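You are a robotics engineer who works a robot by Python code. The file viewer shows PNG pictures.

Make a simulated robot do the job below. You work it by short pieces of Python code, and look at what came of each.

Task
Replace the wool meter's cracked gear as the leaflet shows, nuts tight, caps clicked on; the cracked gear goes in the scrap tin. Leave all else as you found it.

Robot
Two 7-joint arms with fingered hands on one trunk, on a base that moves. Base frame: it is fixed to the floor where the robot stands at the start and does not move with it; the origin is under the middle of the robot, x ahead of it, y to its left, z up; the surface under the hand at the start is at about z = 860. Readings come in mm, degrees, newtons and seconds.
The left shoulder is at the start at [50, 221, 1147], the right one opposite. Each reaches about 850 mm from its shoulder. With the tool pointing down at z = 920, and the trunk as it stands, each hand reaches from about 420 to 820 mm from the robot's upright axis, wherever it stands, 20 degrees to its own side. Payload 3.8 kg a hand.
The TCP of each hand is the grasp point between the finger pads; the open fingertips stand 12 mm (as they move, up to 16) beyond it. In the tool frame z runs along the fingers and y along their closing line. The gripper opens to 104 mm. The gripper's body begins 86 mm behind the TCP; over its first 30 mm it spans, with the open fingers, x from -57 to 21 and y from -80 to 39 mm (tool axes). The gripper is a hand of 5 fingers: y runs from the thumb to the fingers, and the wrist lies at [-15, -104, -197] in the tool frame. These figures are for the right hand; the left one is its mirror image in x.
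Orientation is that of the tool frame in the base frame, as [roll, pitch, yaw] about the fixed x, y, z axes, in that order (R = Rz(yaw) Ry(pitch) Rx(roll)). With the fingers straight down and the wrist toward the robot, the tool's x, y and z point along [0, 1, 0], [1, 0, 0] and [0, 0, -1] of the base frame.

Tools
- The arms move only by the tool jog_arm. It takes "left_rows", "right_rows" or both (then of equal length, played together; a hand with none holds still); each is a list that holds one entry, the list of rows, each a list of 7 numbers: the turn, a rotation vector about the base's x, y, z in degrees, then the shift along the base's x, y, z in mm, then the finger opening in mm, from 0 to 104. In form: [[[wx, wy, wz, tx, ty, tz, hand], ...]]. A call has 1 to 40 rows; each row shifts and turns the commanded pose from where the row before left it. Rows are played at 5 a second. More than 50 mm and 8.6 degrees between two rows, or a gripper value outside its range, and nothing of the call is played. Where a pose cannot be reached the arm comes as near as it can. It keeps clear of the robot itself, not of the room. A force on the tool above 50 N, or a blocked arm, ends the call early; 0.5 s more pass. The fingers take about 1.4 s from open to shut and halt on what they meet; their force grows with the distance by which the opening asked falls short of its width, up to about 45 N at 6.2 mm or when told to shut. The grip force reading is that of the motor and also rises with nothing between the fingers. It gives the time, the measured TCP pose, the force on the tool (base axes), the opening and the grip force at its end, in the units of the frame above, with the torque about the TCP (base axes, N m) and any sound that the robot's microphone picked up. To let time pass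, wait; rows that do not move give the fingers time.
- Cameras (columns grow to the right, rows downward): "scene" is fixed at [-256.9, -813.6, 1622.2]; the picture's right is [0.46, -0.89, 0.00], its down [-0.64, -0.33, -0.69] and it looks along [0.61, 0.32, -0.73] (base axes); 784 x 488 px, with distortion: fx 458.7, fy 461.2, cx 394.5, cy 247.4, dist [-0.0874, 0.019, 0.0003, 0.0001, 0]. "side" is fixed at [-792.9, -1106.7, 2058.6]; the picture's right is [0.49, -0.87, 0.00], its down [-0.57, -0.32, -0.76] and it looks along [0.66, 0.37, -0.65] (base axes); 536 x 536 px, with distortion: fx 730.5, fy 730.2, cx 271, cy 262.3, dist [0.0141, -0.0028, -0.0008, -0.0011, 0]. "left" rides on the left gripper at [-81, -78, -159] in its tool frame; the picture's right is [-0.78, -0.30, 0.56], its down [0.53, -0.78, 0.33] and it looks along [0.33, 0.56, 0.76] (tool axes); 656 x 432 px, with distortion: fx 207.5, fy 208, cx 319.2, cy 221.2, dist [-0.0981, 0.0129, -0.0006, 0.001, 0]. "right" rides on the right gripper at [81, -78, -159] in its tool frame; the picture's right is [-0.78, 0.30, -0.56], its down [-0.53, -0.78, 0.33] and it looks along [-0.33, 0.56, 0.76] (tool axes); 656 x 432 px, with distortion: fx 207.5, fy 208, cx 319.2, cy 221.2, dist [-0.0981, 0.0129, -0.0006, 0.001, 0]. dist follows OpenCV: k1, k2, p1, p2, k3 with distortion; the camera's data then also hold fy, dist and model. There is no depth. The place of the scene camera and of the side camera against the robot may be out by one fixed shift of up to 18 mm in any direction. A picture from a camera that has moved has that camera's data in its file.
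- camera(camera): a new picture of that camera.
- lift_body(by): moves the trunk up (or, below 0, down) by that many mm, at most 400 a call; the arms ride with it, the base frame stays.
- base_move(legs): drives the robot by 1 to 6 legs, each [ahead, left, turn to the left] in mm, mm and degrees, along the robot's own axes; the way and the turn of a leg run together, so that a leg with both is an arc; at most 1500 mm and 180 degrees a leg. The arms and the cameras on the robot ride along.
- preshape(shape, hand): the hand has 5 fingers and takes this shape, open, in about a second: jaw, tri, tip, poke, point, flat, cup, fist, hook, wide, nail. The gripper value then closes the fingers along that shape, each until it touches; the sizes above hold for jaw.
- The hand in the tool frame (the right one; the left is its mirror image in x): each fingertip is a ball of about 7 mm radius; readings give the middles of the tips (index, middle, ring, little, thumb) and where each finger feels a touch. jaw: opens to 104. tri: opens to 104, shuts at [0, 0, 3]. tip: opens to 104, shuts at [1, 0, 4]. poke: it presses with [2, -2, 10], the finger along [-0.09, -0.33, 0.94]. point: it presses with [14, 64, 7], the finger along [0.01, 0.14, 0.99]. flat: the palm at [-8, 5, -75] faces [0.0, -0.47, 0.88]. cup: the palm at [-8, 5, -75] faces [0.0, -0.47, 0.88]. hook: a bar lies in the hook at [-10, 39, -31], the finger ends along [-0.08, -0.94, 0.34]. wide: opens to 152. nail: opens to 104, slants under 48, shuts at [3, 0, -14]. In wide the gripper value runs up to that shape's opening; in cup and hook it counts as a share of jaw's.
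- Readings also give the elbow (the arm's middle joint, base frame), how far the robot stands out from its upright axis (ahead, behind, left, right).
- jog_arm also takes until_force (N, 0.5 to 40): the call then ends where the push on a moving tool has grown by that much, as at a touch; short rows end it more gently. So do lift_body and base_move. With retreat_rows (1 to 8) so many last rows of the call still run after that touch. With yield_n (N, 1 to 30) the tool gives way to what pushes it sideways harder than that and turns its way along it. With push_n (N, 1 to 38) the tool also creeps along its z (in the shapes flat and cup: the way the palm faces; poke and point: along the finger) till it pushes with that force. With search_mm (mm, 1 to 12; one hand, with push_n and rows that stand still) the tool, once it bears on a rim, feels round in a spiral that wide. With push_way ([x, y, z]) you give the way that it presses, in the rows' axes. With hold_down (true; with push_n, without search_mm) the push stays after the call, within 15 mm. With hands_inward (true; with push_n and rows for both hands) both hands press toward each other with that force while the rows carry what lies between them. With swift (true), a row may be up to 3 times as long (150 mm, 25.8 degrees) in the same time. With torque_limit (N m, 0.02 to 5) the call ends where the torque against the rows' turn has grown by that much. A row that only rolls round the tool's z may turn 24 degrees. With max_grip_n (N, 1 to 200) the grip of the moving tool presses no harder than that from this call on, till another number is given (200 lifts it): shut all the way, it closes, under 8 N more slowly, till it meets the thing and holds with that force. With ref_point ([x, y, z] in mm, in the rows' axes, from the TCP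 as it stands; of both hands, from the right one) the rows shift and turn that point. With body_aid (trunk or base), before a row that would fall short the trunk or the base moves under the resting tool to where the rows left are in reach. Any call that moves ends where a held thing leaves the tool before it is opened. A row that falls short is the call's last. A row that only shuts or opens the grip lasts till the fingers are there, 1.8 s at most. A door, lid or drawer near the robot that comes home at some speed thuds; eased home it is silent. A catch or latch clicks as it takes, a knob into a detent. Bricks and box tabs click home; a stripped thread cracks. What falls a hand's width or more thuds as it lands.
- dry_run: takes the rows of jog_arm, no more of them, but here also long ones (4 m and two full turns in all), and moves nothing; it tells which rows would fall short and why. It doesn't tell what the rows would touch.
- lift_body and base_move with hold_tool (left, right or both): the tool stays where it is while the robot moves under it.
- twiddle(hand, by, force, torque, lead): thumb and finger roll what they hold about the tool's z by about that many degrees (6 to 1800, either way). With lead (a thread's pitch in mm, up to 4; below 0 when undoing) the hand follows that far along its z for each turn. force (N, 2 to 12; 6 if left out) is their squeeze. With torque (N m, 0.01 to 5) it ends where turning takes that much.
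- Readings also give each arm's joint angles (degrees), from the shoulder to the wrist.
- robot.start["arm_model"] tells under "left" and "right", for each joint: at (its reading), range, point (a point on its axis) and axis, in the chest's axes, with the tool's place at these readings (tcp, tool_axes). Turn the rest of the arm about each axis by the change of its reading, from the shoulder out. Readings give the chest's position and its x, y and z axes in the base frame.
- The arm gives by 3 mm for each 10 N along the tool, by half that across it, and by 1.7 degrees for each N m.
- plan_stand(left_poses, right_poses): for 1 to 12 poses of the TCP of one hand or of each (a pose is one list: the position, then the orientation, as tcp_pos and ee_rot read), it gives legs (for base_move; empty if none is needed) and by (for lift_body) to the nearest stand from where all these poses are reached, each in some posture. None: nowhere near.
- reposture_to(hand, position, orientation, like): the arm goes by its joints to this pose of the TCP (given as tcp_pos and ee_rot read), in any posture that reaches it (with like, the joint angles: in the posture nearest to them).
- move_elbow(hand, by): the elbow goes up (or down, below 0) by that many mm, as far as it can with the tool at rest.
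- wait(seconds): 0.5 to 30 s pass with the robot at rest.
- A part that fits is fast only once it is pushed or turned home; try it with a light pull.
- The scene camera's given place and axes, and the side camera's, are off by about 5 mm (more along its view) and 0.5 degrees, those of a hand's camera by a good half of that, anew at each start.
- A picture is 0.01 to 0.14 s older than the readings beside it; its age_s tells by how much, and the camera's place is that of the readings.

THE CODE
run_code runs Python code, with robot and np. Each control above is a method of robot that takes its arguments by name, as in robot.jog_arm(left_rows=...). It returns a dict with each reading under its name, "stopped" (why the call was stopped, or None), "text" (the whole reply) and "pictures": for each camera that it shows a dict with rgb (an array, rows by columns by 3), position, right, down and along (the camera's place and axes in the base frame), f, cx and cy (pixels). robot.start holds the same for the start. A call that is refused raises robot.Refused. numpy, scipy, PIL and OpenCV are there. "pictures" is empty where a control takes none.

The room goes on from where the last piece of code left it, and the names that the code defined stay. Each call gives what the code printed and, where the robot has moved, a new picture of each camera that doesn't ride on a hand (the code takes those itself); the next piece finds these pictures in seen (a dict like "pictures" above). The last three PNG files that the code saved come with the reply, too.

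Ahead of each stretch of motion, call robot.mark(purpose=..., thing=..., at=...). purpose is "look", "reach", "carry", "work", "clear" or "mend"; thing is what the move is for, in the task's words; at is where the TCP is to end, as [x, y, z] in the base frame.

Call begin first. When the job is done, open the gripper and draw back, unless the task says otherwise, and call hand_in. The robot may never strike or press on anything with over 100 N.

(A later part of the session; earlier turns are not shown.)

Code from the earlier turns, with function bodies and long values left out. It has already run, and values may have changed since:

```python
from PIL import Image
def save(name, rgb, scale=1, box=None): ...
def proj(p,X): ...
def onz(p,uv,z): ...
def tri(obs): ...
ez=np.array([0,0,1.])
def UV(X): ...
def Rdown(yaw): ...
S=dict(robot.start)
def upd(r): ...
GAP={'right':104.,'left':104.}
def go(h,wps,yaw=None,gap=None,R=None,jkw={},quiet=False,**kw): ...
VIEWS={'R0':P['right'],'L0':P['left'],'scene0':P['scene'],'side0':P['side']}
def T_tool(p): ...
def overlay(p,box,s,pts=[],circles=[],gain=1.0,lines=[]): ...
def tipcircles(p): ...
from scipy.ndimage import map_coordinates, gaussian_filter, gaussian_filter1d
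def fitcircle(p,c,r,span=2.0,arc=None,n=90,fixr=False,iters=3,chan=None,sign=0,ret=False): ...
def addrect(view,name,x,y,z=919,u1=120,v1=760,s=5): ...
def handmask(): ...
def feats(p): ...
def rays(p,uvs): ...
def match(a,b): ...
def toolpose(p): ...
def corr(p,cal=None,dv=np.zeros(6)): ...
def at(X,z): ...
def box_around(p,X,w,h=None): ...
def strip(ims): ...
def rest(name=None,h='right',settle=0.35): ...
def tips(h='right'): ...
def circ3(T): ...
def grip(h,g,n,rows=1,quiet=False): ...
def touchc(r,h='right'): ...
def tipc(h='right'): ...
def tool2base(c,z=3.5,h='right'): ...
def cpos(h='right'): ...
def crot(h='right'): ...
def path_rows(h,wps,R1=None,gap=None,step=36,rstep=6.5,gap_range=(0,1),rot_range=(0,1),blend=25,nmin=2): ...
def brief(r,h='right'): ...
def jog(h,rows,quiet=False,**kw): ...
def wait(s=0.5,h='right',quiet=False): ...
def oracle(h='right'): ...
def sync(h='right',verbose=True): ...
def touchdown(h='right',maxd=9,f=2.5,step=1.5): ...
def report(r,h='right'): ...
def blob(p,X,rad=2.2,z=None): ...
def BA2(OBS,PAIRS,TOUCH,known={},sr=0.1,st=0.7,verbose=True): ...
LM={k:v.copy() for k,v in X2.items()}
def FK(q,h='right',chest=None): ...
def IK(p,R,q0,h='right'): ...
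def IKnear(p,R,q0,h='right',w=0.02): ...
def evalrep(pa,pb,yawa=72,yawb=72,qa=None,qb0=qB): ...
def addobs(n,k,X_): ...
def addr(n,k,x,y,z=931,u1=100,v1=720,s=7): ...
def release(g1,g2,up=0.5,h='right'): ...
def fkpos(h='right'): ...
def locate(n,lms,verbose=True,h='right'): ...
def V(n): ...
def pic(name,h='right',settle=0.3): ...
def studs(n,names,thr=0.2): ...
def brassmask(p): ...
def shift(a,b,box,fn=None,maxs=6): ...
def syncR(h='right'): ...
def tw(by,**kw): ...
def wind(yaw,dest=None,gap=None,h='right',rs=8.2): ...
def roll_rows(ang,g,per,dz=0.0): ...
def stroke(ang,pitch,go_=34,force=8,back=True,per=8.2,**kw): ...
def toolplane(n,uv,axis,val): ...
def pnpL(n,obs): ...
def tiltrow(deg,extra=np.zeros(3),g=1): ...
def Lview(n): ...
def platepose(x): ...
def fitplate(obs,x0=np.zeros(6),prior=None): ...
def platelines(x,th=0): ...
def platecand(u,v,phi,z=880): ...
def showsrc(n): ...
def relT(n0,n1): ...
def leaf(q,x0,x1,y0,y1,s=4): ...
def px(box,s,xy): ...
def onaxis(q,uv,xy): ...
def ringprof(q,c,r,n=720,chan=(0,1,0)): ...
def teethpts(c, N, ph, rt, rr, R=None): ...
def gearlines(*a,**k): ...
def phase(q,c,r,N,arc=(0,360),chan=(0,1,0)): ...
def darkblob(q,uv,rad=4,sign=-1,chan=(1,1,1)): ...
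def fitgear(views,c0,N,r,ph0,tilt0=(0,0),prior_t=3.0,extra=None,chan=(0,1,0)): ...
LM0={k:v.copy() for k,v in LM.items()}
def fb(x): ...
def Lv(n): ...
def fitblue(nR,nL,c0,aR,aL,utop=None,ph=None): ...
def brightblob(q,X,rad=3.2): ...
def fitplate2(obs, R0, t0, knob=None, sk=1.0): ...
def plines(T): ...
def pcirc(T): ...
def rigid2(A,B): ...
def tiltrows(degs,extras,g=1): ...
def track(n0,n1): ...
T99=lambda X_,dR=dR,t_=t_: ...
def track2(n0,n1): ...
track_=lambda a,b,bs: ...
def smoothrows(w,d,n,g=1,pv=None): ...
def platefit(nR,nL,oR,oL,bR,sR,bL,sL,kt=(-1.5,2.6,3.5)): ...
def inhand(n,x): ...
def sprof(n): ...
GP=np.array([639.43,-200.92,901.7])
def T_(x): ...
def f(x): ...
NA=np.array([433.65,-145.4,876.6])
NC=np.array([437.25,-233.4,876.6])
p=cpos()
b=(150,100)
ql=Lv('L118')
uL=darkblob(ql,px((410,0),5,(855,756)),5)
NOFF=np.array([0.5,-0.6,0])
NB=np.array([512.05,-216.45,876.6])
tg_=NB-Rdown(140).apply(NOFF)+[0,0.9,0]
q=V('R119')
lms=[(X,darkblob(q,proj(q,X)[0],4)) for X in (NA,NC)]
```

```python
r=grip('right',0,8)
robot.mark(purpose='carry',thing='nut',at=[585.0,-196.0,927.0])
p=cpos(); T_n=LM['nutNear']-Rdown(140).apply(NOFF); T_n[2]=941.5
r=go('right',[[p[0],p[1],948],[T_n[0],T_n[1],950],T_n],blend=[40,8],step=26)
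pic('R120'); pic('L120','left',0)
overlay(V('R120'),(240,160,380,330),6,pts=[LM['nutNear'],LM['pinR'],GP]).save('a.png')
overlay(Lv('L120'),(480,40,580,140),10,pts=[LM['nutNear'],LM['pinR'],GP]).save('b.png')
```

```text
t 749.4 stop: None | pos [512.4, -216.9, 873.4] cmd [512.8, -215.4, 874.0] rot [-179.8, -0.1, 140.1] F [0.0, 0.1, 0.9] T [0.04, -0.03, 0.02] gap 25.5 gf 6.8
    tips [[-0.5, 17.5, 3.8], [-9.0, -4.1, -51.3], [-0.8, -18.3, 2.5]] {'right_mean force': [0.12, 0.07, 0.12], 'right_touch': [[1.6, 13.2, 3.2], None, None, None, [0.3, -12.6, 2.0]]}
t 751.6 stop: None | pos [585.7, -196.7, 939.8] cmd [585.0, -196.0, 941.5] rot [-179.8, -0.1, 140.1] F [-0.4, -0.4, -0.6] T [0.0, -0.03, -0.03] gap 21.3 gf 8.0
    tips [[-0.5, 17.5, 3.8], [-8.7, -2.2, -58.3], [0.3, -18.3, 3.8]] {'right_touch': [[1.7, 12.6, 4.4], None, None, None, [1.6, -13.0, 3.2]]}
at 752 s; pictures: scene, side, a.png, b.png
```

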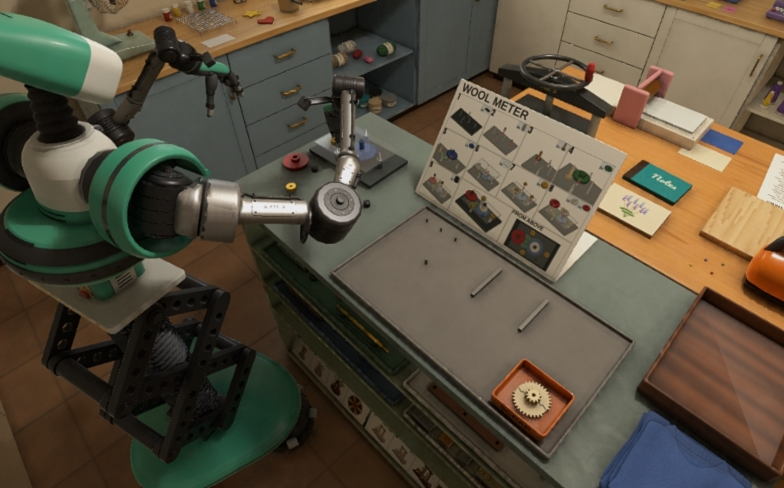

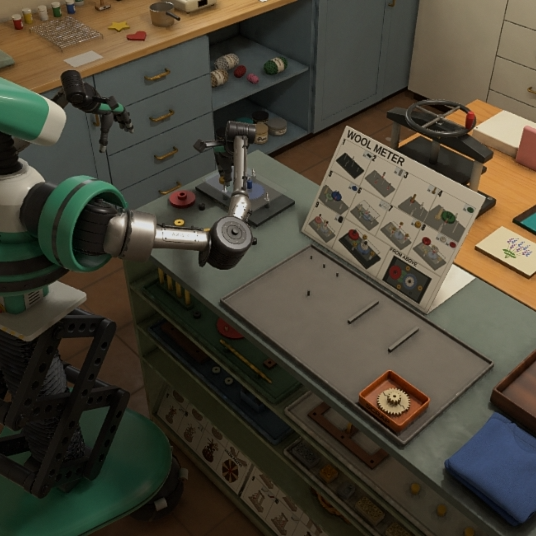

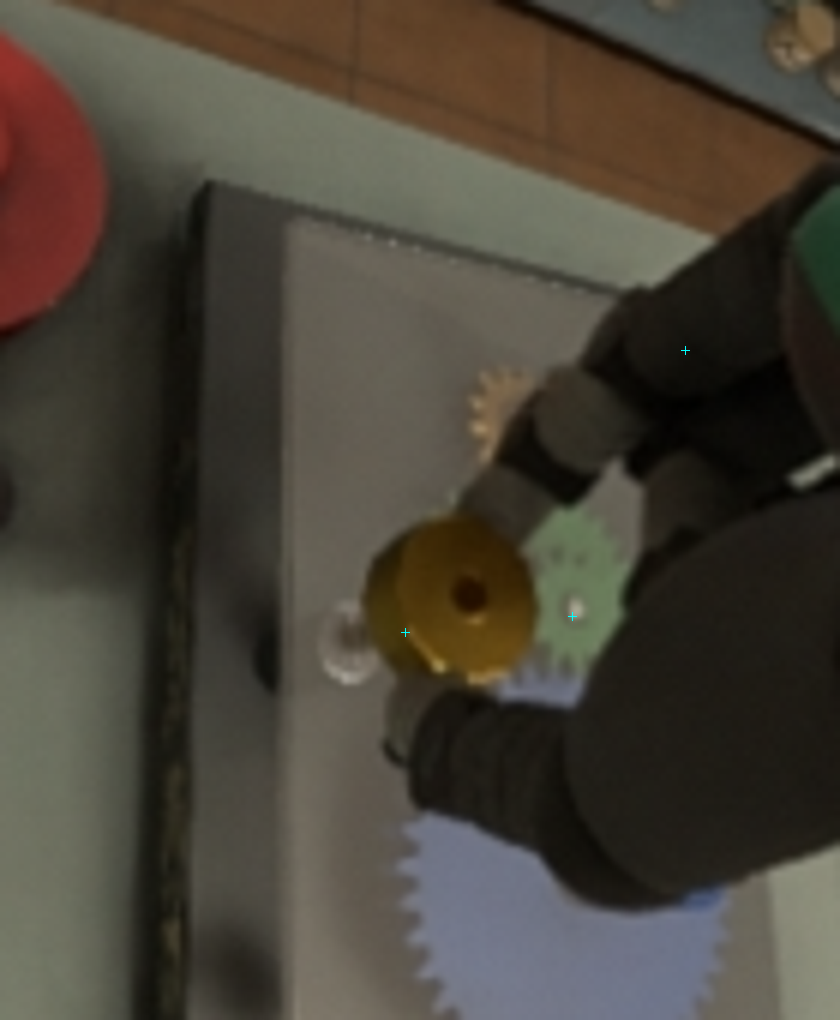

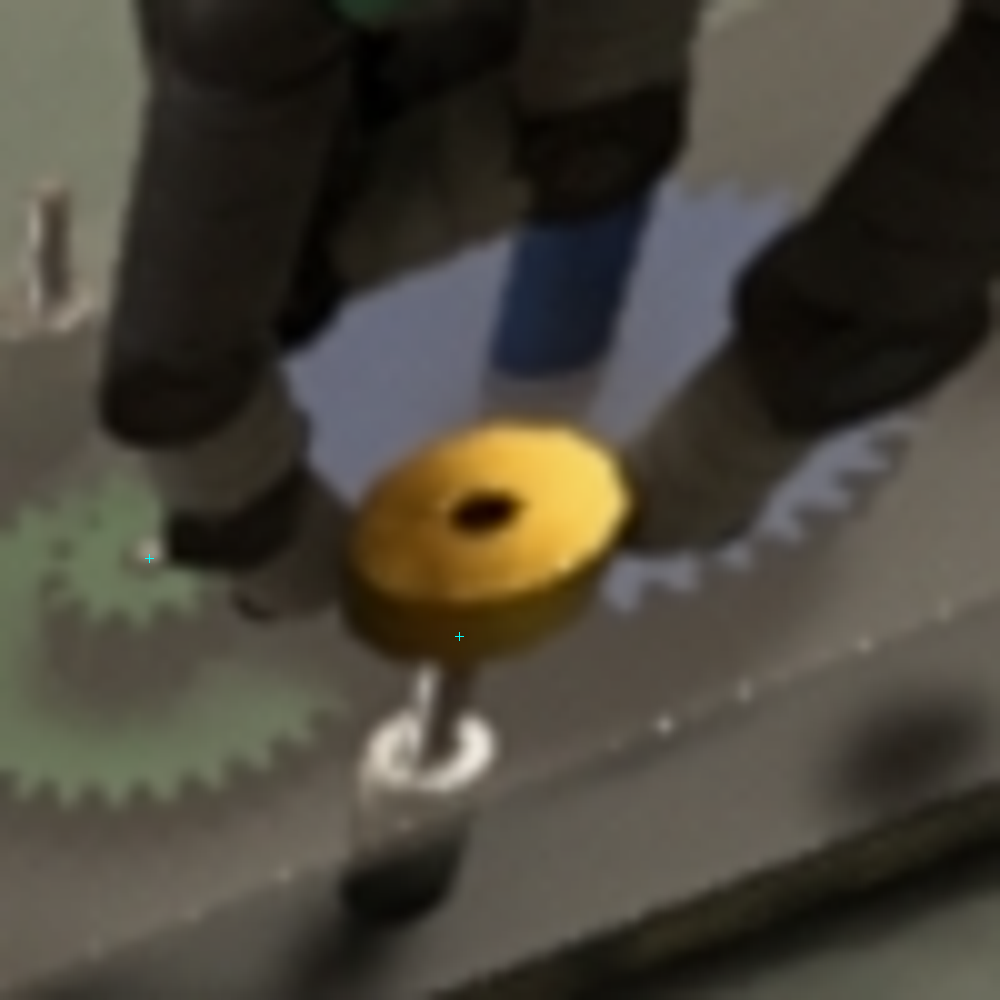

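```python
def nutpose(nR,nL,lms,stud,uR0=None,uL0=None,ztop=2.9):
    q=V(nR); obs=[]
    for X,sg,rad in lms:
        u0=proj(q,X)[0]
        obs.append((X,darkblob(q,u0,rad,sg)))
    t=locate(nR,obs); q=V(nR); ql=Lv(nL); R_,_=toolpose(VIEWS[nR])
    X0=t+R_@np.array([0.5,-0.6,-ztop])
    uR=darkblob(q,proj(q,X0)[0] if uR0 is None else uR0,5); uL=darkblob(ql,proj(ql,X0)[0] if uL0 is None else uL0,5)
    X,res=tri([(q,uR),(ql,uL)])
    print('nut top',X.round(2),res,'in tool',(R_.T@(X-t)).round(2),'off stud',(X-stud)[:2].round(2))
    return X
X=nutpose('R120','L120',[(GP,1,2.5),(NA,-1,5),(NC,-1,6)],LM['nutNear'])
def nutov(nR,nL,X,stud,n=ez):
    ims=[]
    for q in (V(nR),Lv(nL)):
        u=proj(q,X)[0]; b=(int(u[0])-26,int(u[1])-26,int(u[0])+26,int(u[1])+36)
        ims.append(overlay(q,b,13,circles=[(X,13.1,n),(X-n*9,13.1,n)],pts=[X,stud],lines=[(stud,stud-ez*16)],gain=1.4))
    im=Image.new('RGB',(ims[0].width*2,ims[0].height)); im.paste(ims[0],(0,0)); im.paste(ims[1],(ims[0].width,0)); im.save('a.png')
nutov('R120','L120',X,LM['nutNear'])
```

```text
R120 true tcp [ 584.73 -196.73  940.93] cmd [ 585.   -195.99  941.5 ] err [-0.28 -0.74 -0.57] res [[-0.2, -0.2], [0.2, 0.0], [-0.2, 0.6]]
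nut top [ 584.34 -195.12  944.06] [[0.2, -0.1], [0.1, 0.2]] in tool [ 1.34  0.99 -3.12] off stud [0.11 1.01]
at 752 s; pictures: a.png
```

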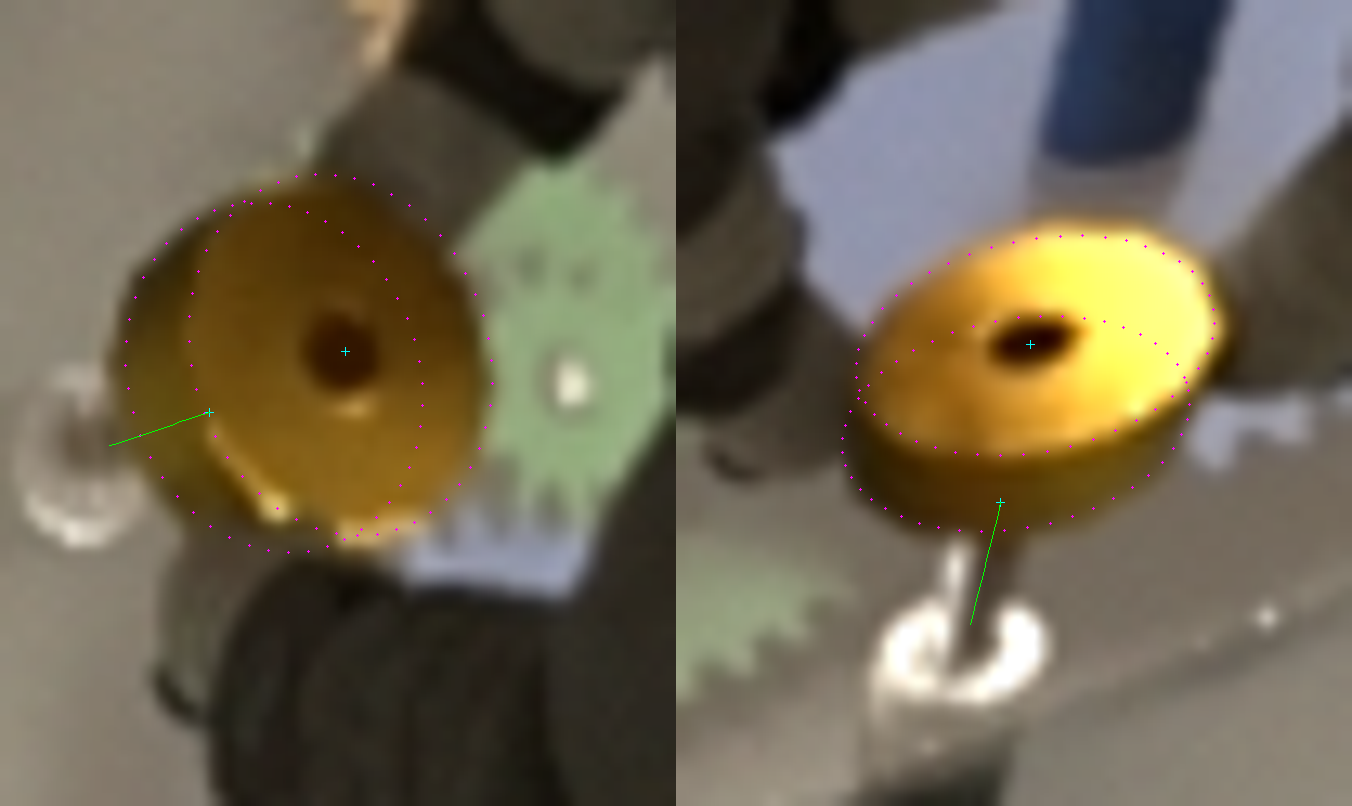

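```python
rows=[[0,0,0,-0.1,-1.1,-1,0]]+[[0,0,0,0,0,-1.8,0]]*10
r=jog('right',rows,until_force=3)
sync()
pic('R121'); pic('L121','left',0)
X=nutpose('R121','L121',[(GP,1,2.5),(NA,-1,5),(NC,-1,6)],LM['nutNear'])
nutov('R121','L121',X,LM['nutNear'])
```

```text
t 754.3 stop: stopped in row 11 (right hand): the force on the tool changed by as much as was asked; the commanded pose now lies on the row's line, as far along as the tool got | pos [585.4, -196.7, 924.7] cmd [584.9, -197.1, 922.5] rot [-179.8, -0.1, 140.1] F [2.6, -0.4, -1.4] T [-0.01, 0.01, 0.01] gap 20.3 gf 8.4
    tips [[0.3, 17.9, 4.2], [-8.7, -2.2, -58.3], [0.3, -18.3, 3.8]] {'right_touch': [[1.6, 12.5, 4.1], None, None, None, [0.8, -12.7, 2.6]], 'stopped in row 11 (right hand)': "the force on the tool changed by as much as was asked; the commanded pose now lies on the row's line, as far along as the tool got"}
sync [-0.13 -0.42  3.92] -> [ 584.78 -197.51  926.42]
R121 true tcp [ 584.59 -196.99  926.4 ] cmd [ 584.78 -197.51  926.42] err [-0.19  0.52 -0.02] res [[1.8, -3.4], [0.0, 0.1], [-0.2, 0.1]]
nut top [ 584.32 -195.55  929.11] [[-0.6, 0.1], [-0.2, -0.4]] in tool [ 1.14  0.93 -2.71] off stud [0.09 0.58]
at 754 s; pictures: scene, side, a.png
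```

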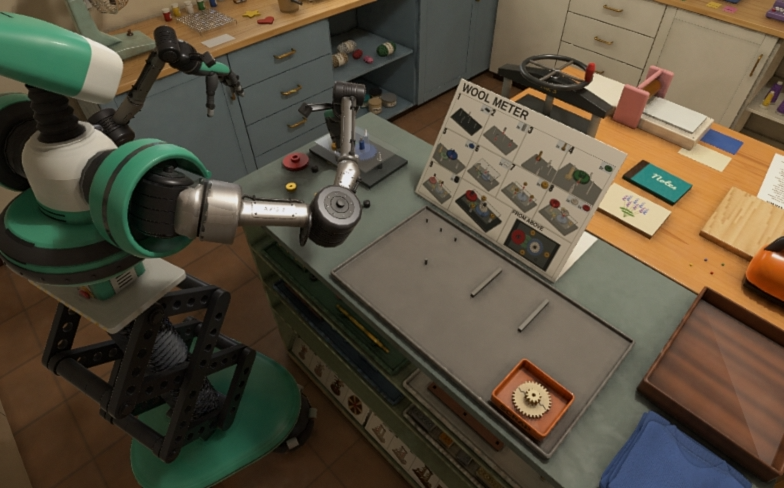

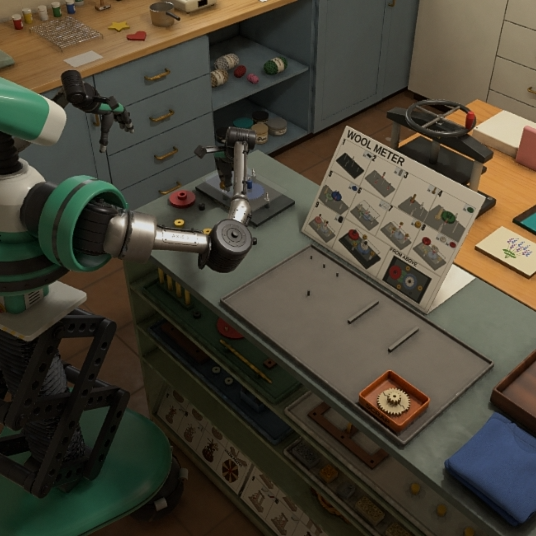

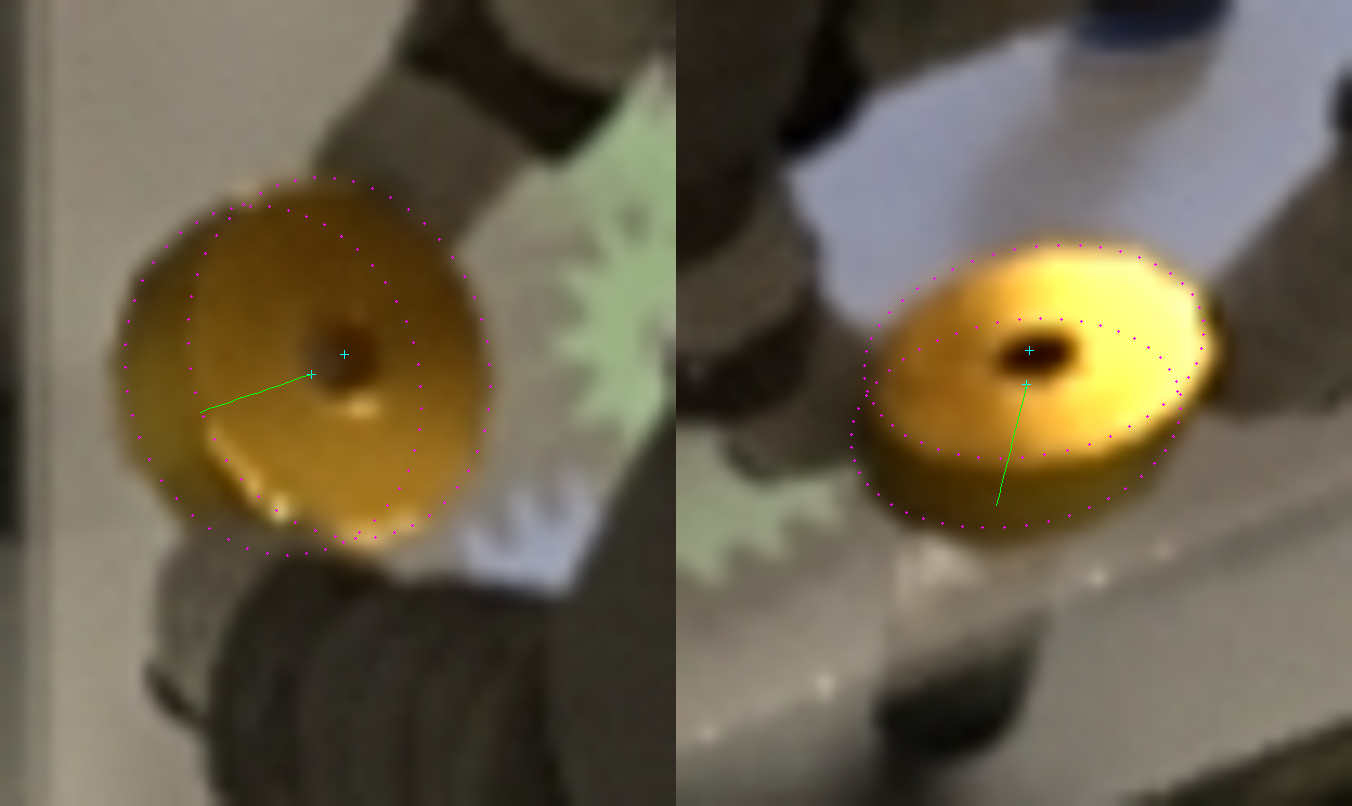

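```python
robot.mark(purpose='work',thing='nut',at=[584.3,-196.1,922.5])
rows=roll_rows(-80,0,8.2)
r=jog('right',rows,push_n=2.5,ref_point=[-0.3,0.8,0],torque_limit=0.15)
print(r['text'][:300])
syncR()
pic('R122'); pic('L122','left',0)
ql=Lv('L122'); u=darkblob(ql,proj(ql,X)[0],5); print(onaxis(ql,u,LM['nutNear'][:2]) if True else 0)
overlay(ql,(490,60,560,130),12,pts=[X]).save('a.png')
```

```text
t 756.8 stop: None | pos [583.1, -196.9, 923.4] cmd [584.8, -197.5, 926.4] rot [-179.7, -0.1, 59.8] F [-2.2, -0.4, 2.6] T [-0.02, 0.01, 0.03] gap 21.4 gf 7.8
    tips [[1.2, 17.8, 4.1], [-8.7, -2.2, -58.3], [0.6, -18.4, 2.8]] {'right_touch': [[0.9, 12.4, 4.1], None, None, None, [-1.3, -12.8, 2.8]]}
t: 756.8
left_tcp_pos: [496.2, 87.2, 1028.8]
left_ee_rot: [-179.9, 0.0, 90.0]
left_ft_force: [-0.7, 0.4, -0.1]
left_torque: [0.01, 0.02, 0.01]
left_finger_gap: 103.8
left_grasp_force: 0.0
left_shape: jaw
left_fingertips: [[-5.9, 58.3, 2.4], [11.0, 58.8, 3.6], [27.9, 60.1, -0.6], [43.0, 56.4, -19.8],
sync [-1.84  0.97 -2.96] -> [ 582.94 -196.53  923.46]
(np.float64(927.1), np.float64(0.47))
at 757 s; pictures: scene, side, a.png
```

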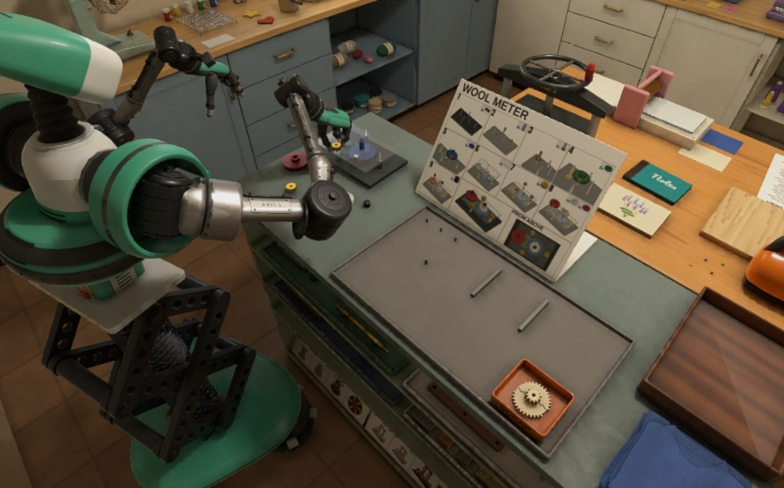

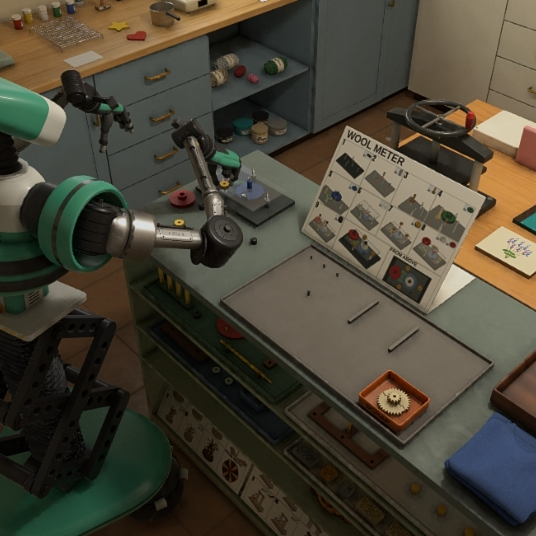

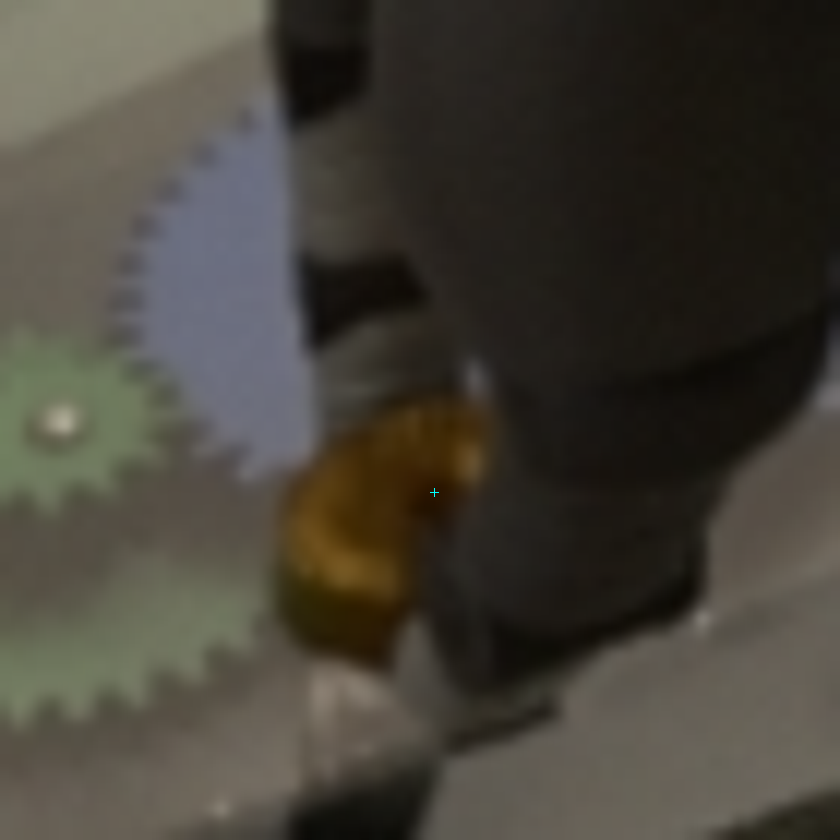

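```python
print(LM0)
AX=np.array([584.3,-196.0,923.3])
rows=[[0,0,0,0,0,0,34]]+wind(150,dest=AX,gap=34)[:0]
d=AX-cpos()
rows=[[0,0,0,*d,34]]+roll_rows(135,34,16)
r=jog('right',rows)
pic('R123'); pic('L123','left',0)
def nutz(nL,stud,z0=926,show=True):
    ql=Lv(nL); X0=np.r_[stud[:2],z0]; u=darkblob(ql,proj(ql,X0)[0],4); z=onaxis(ql,u,stud[:2]); 
    if show:
        c=proj(ql,X0)[0]; overlay(ql,(int(c[0])-30,int(c[1])-30,int(c[0])+30,int(c[1])+35),12,circles=[(np.r_[stud[:2],z[0]],13.1)],pts=[np.r_[stud[:2],z[0]]]).save('a.png')
    return z
print(nutz('L123',LM['nutNear']))
save('b.png',VIEWS['R123']['rgb'],6,(250,190,380,320))
```

```text
{'dial': array([ 624.1, -251.4,  916.7]), 'knob': array([ 566.74, -269.3 ,  924.84]), 'nutFar': array([ 688. , -225.8,  924.6]), 'nutNear': array([ 582.3 , -195.85,  924.6 ]), 'nutRight': array([ 605.4, -316.9,  924.6]), 'pin': array([ 638.1 , -201.85,  900.5 ]), 'red': array([ 650.4, -158.3,  920.8]), 'pinD': array([ 624.1, -251.5,  941.6]), 'pinR': array([ 650.4, -158.3,  941.9])}
t 759.5 stop: None | pos [584.7, -195.2, 924.4] cmd [584.3, -196.0, 923.3] rot [179.9, -0.4, -164.9] F [0.6, 0.0, 0.0] T [-0.03, -0.01, 0.01] gap 33.1 gf 0.1
    tips [[-0.1, 23.7, 4.1], [-8.6, -3.5, -48.5], [0.2, -24.8, 2.7]] {}
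(np.float64(928.0), np.float64(1.24))
at 759 s; pictures: scene, side, a.png, b.png
```

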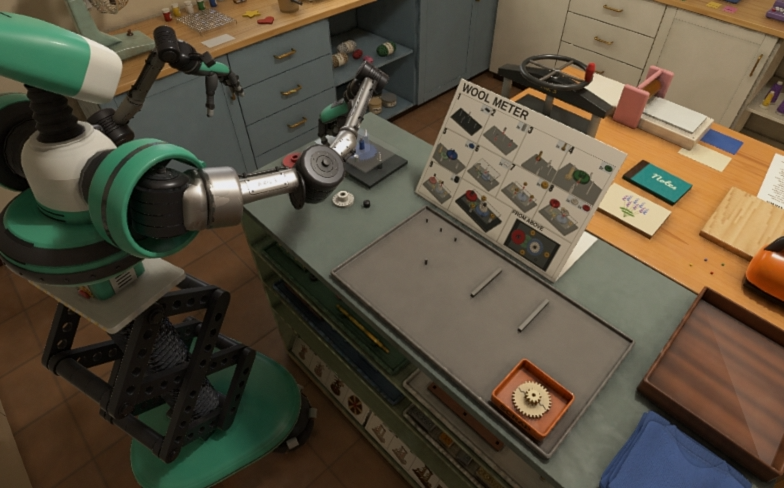

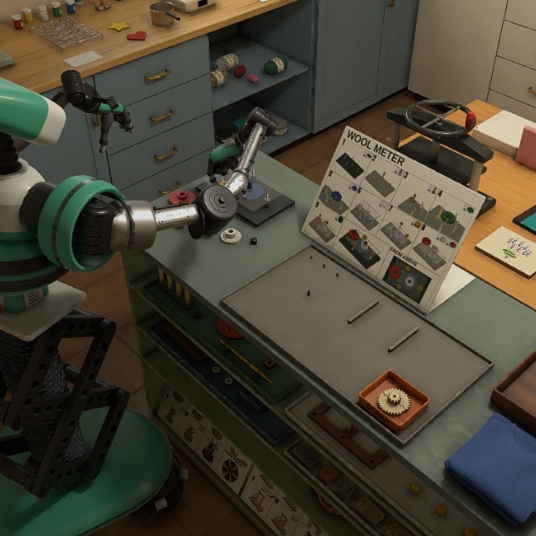

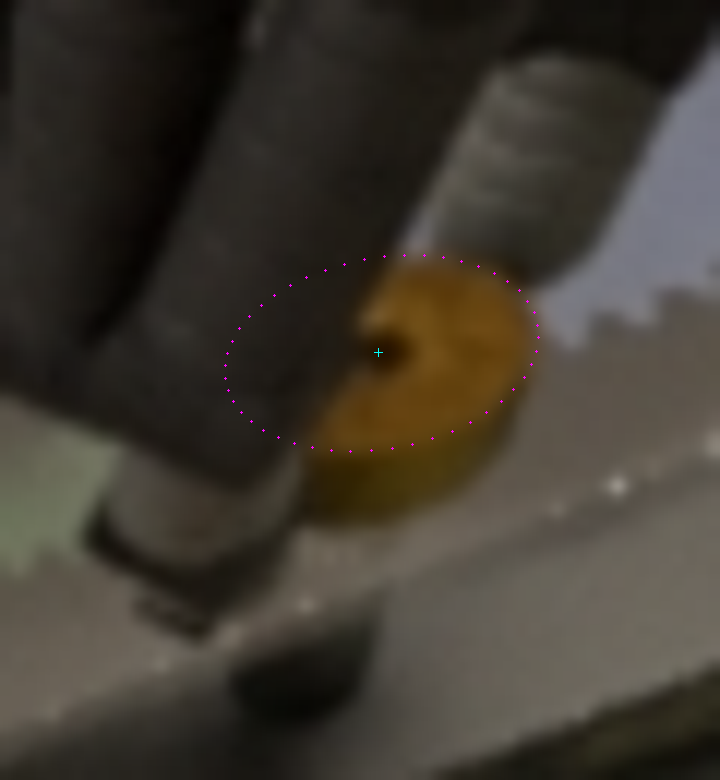

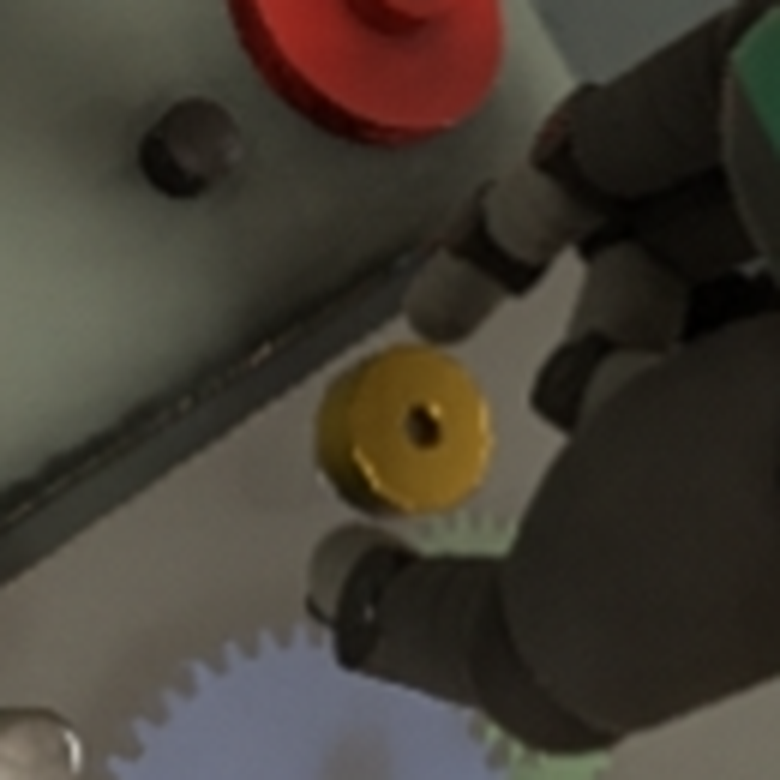

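```python
TURNED={}
def tstroke(ang,key,back=True,tl=0.1,force=8,push=0.9,per=8.2,pitch=1.0):
    y0=crot().as_euler('xyz',degrees=True)[2]; z0=cpos()[2]
    r=jog('right',[[0,0,0,0,0,0,0]]+roll_rows(-ang,0,per,dz=-push),quiet=True,max_grip_n=force,torque_limit=tl)
    y1=r['right_ee_rot'][2]; d=(y0-y1+30)%360-30; TURNED[key]=TURNED.get(key,0)+d
    tc=r.get('right_touch')
    print('turn %.0f (sum %.0f) stop'%(d,TURNED[key]),(r['stopped'] or '')[:70],'F',r['right_ft_force'],'Tz',r['right_torque'][2],'gf',r['right_grasp_force'],'touch',tc and [tc[0],tc[4]],r.get('heard',''))
    if r['stopped'] or not back: return r
    r2=jog('right',[[0,0,0,0,0,push-pitch*ang/360,34]]+roll_rows(ang,34,16),quiet=True)
    if r2['stopped']: print('back stopped',r2['stopped']); return r2
    return r
TURNED['near']=80
for i in range(3):
    r=tstroke(135,'near')
    if r['stopped']: break
    pic('Ltmp','left',0); print('   z',nutz('Ltmp',LM['nutNear'],927.5),cpos().round(1))
pic('R124'); save('b.png',VIEWS['R124']['rgb'],6,(250,190,380,320))
```

```text
turn 135 (sum 215) stop  F [0.6, 1.5, 1.3] Tz 0.02 gf 7.8 touch [[0.4, 10.6, 3.9], [0.7, -14.8, 2.5]] 
   z (np.float64(927.8), np.float64(1.63)) [ 584.3 -196.   922.9]
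turn 134 (sum 349) stop  F [0.9, -1.7, 2.8] Tz 0.01 gf 7.6 touch [[-0.1, 12.6, 4.9], [-1.1, -12.0, 3.3]] 
   z (np.float64(930.7), np.float64(1.49)) [ 584.3 -196.   922.6]
turn 135 (sum 485) stop  F [-0.8, -0.4, 3.4] Tz 0.03 gf 8.2 touch [[-0.6, 12.2, 4.1], [0.2, -12.1, 2.2]] 
   z (np.float64(928.0), np.float64(0.25)) [ 584.3 -196.   922.2]
at 785 s; pictures: scene, side, a.png, b.png
```

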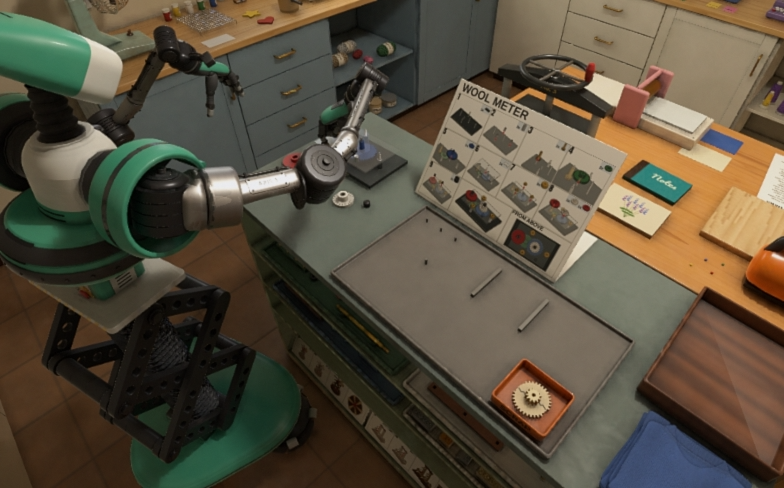

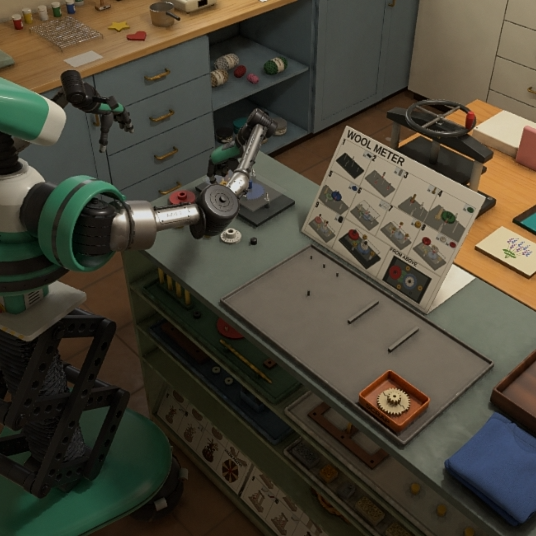

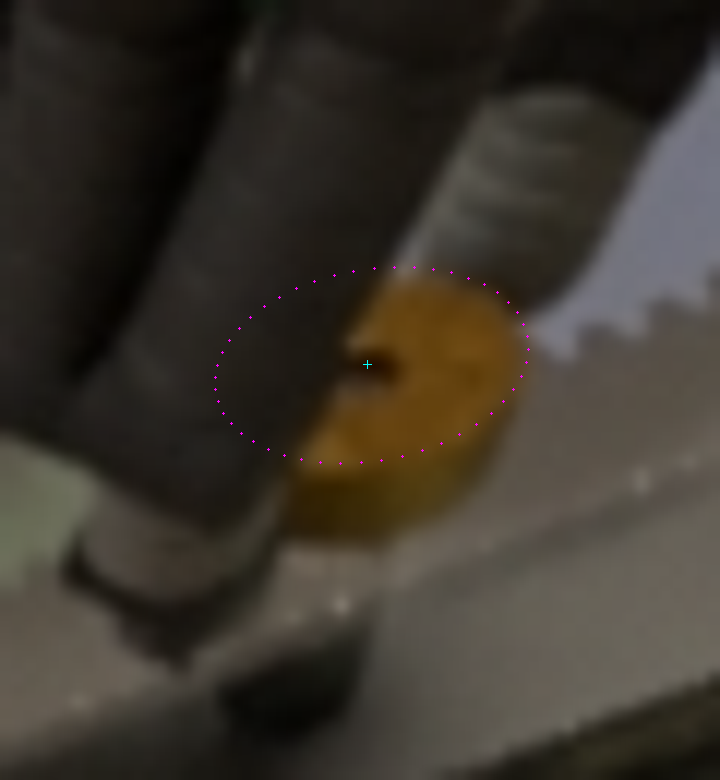

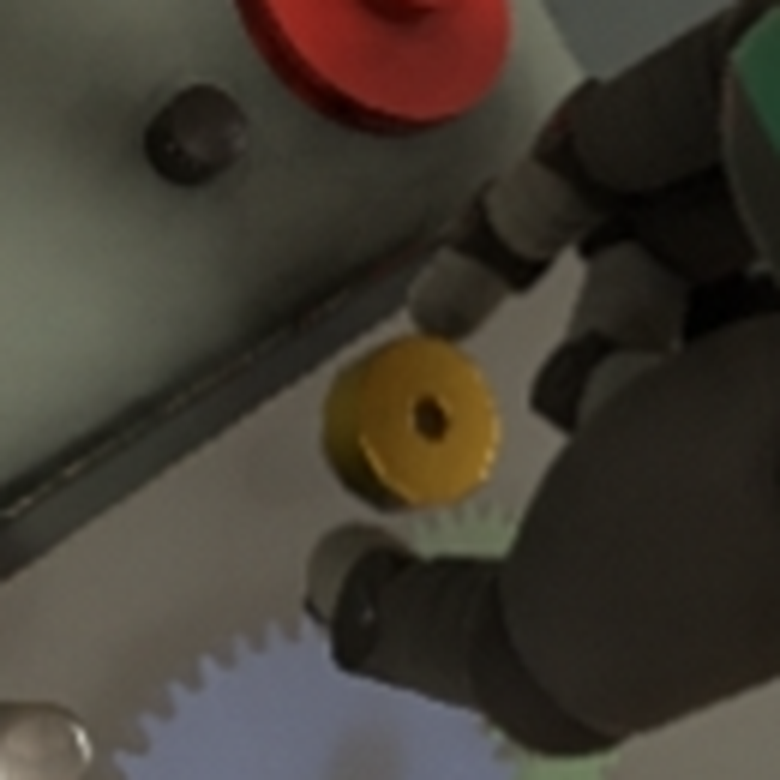

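```python
def nutz2(nL,stud,arc=(170,300),zs=np.arange(921,931,0.1),th=10.0):
    ql=Lv(nL); img=np.asarray(ql['rgb']).astype(float); yel=img[...,0]+img[...,1]-2*img[...,2]; lum=img.sum(2)
    an=np.radians(np.linspace(*arc,40)); D=np.stack([np.cos(an),np.sin(an),0*an],1); out=[]
    def samp(im,X): uv=proj(ql,X); return map_coordinates(im,[uv[:,1],uv[:,0]],order=3,mode='nearest').mean()
    top=[samp(yel,np.r_[stud[:2],z]+D*13.0) for z in np.arange(908,932,0.1)]
    g=gaussian_filter1d(np.array(top),4,order=1); zz=np.arange(908,932,0.1)
    m1=zz>920.5; m2=(zz<920.5)
    return round(zz[m1][g[m1].argmax()],1), round(zz[m2][g[m2].argmax()],1)
for n in ['L121','L123','Ltmp']: print(n,nutz2(n,LM['nutNear'],(170,240)))
print([k for k in VIEWS if k.startswith('L')])
```

```text
L121 (np.float64(924.5), np.float64(920.4))
L123 (np.float64(920.5), np.float64(917.8))
Ltmp (np.float64(920.5), np.float64(916.4))
['L0', 'L2', 'L4', 'L6', 'L7', 'L9', 'L10', 'L11', 'L12', 'L18', 'L21', 'L23', 'L24', 'L25', 'L26', 'L28', 'L30', 'L31', 'L32', 'L33', 'L34', 'L36', 'L37', 'L38', 'L39', 'L40', 'L44', 'L46', 'L47', 'L48', 'L49', 'L50', 'L51', 'L52', 'L53', 'L54', 'L55_0', 'L55_1', 'L56', 'L57', 'L58', 'L60', 'L62', 'L63', 'L64', 'L68', 'L69', 'L70', 'L75', 'L76', 'L77', 'L78', 'L79', 'L82', 'L83', 'L84', 'L85', 'L99', 'L100', 'L101', 'L103', 'L104', 'L105', 'L106', 'L107', 'L108', 'L109', 'L110', 'L111', 'L112', 'L113', 'L114', 'L115', 'L116', 'L117', 'L118', 'L119', 'L120', 'L121', 'L122', 'L123', 'Ltmp']
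at 785 s; pictures: none, as the robot has not moved
```

```python
for n in ['L2','L4','L6','L10']:
    try: print(n,nutz2(n,LM['nutNear'],(170,240)))
    except Exception as e: print(n,e)
for i in range(10):
    r=tstroke(135,'near',push=0.6)
    if r['stopped']: break
    pic('Ltmp','left',0); print('   z',nutz2('Ltmp',LM['nutNear'],(170,240))[1],cpos().round(1))
    if cpos()[2]<920.3: CMD_floor=True
print(r['text'][-700:])
```

```text
L2 (np.float64(920.5), np.float64(914.5))
L4 (np.float64(920.5), np.float64(913.1))
L6 (np.float64(920.5), np.float64(913.7))
L10 (np.float64(920.5), np.float64(914.1))
turn 135 (sum 620) stop  F [-0.9, -1.0, -0.3] Tz 0.01 gf 7.9 touch [[0.2, 12.6, 4.0], [0.8, -12.8, 3.3]] 
   z 916.6 [ 584.3 -196.   921.8]
turn 135 (sum 754) stop  F [1.0, 1.1, 0.1] Tz 0.03 gf 8.1 touch [[0.2, 11.8, 5.1], [0.9, -12.7, 2.9]] 
   z 916.2 [ 584.3 -196.   921.4]
turn 135 (sum 889) stop  F [-1.6, -0.9, 0.4] Tz 0.04 gf 7.8 touch [[0.1, 13.1, 3.7], [0.3, -11.9, 2.9]] 
   z 917.2 [ 584.3 -196.   921.1]
turn 134 (sum 1023) stop  F [-2.2, 0.0, 0.5] Tz 0.06 gf 7.6 touch [[-0.2, 13.3, 2.6], [-0.1, -13.1, 3.6]] 
   z 916.6 [ 584.3 -196.   920.7]
turn 135 (sum 1158) stop  F [-2.6, -1.5, 0.6] Tz 0.04 gf 7.6 touch [[0.6, 12.8, 4.1], [0.7, -13.3, 3.3]] 
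   z 915.6 [ 584.3 -196.   920.3]
turn 135 (sum 1293) stop  F [-1.8, -2.1, -0.1] Tz 0.03 gf 7.6 touch [[-1.5, 12.5, 3.8], [0.1, -13.3, 3.0]] 
   z 917.2 [ 584.3 -196.   919.9]
turn 135 (sum 1427) stop  F [-2.7, -1.4, -0.6] Tz 0.0 gf 8.3 touch [[-0.8, 13.0, 3.9], [1.0, -13.1, 2.6]] 
   z 914.5 [ 584.3 -196.   919.6]
turn 103 (sum 1530) stop stopped in row 15 (right hand): the torque grew by the amount asked; t F [-1.3, -1.6, 0.8] Tz 0.06 gf 8.0 touch [[1.0, 12.4, 3.1], [0.7, -12.9, 2.0]] 
ertips: [[0.8, 17.0, 3.2], [-9.8, -2.8, -58.8], [-24.7, -3.7, -65.9], [-37.0, -4.5, -70.6], [1.1, -18.2, 2.3]]
right_touch: [[1.0, 12.4, 3.1], -, -, -, [0.7, -12.9, 2.0]]
right_joint angles: [74.7, 52.8, -66.2, 103.6, 51.0, -71.5, 47.6]
right_elbow: [235.0, -440.3, 1077.3]
right joints allow a turn about the tool's z of: [140.0, -130.0]
trunk travel left (down, up): [-225.0, 232.0]
robot x, y, heading: [-0.1, -1.6, 0.2]
stands out: [628.0, 320.0, 388.0, 513.0]
chest position: [10.2, -0.2, 1152.8]
chest axes: [[0.9902, 0.0003, -0.14], [-0.0002, 1.0, 0.0005], [0.14, -0.0005, 0.9902]]
stopped in row 15 (right hand): the torque grew by the amount asked; the commanded pose is now the measured one
at 848 s; pictures: scene, side
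```

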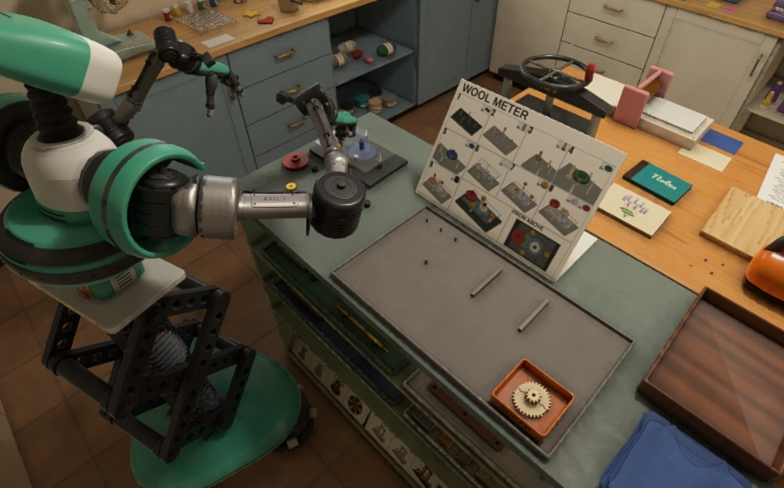

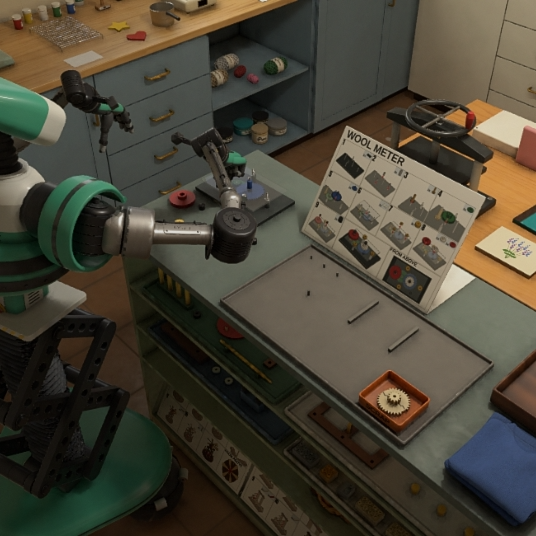

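```python
syncR()
r=wait(0.5,quiet=True); print(r['right_torque'],r['right_ft_force'],[k for k in r if 'mean' in k])
pic('R125')
y0=r['right_ee_rot'][2]
r=jog('right',[[0,0,-3,0,0,0,0]]*8,torque_limit=0.08)
print(y0-r['right_ee_rot'][2],r['right_torque'],r.get('heard'))
pic('R126')
ims=[Image.fromarray(VIEWS[n]['rgb']).crop((280,220,360,300)).resize((640,640),Image.BICUBIC) for n in ('R125','R126')]
im=Image.new('RGB',(1280,640)); im.paste(ims[0],(0,0)); im.paste(ims[1],(640,0)); im.save('a.png')
```

```text
sync [ 0.12 -2.49  2.54] -> [ 584.42 -198.49  921.49]
[-0.03, -0.04, 0.07] [-0.6, -2.1, -0.2] ['left_mean force', 'right_mean force']
t 850.8 stop: None | pos [582.1, -201.4, 921.8] cmd [584.4, -198.5, 921.5] rot [179.8, 0.0, 67.8] F [-5.2, -4.5, -0.7] T [-0.03, 0.02, 0.1] gap 21.9 gf 8.0
    tips [[0.4, 15.9, 2.9], [-9.6, -2.6, -59.3], [-0.8, -18.3, 2.6]] {'right_touch': [[2.3, 10.8, 2.6], None, None, None, [1.0, -13.1, 3.1]]}
24.5 [-0.03, 0.02, 0.1] None
at 851 s; pictures: scene, side, a.png
```

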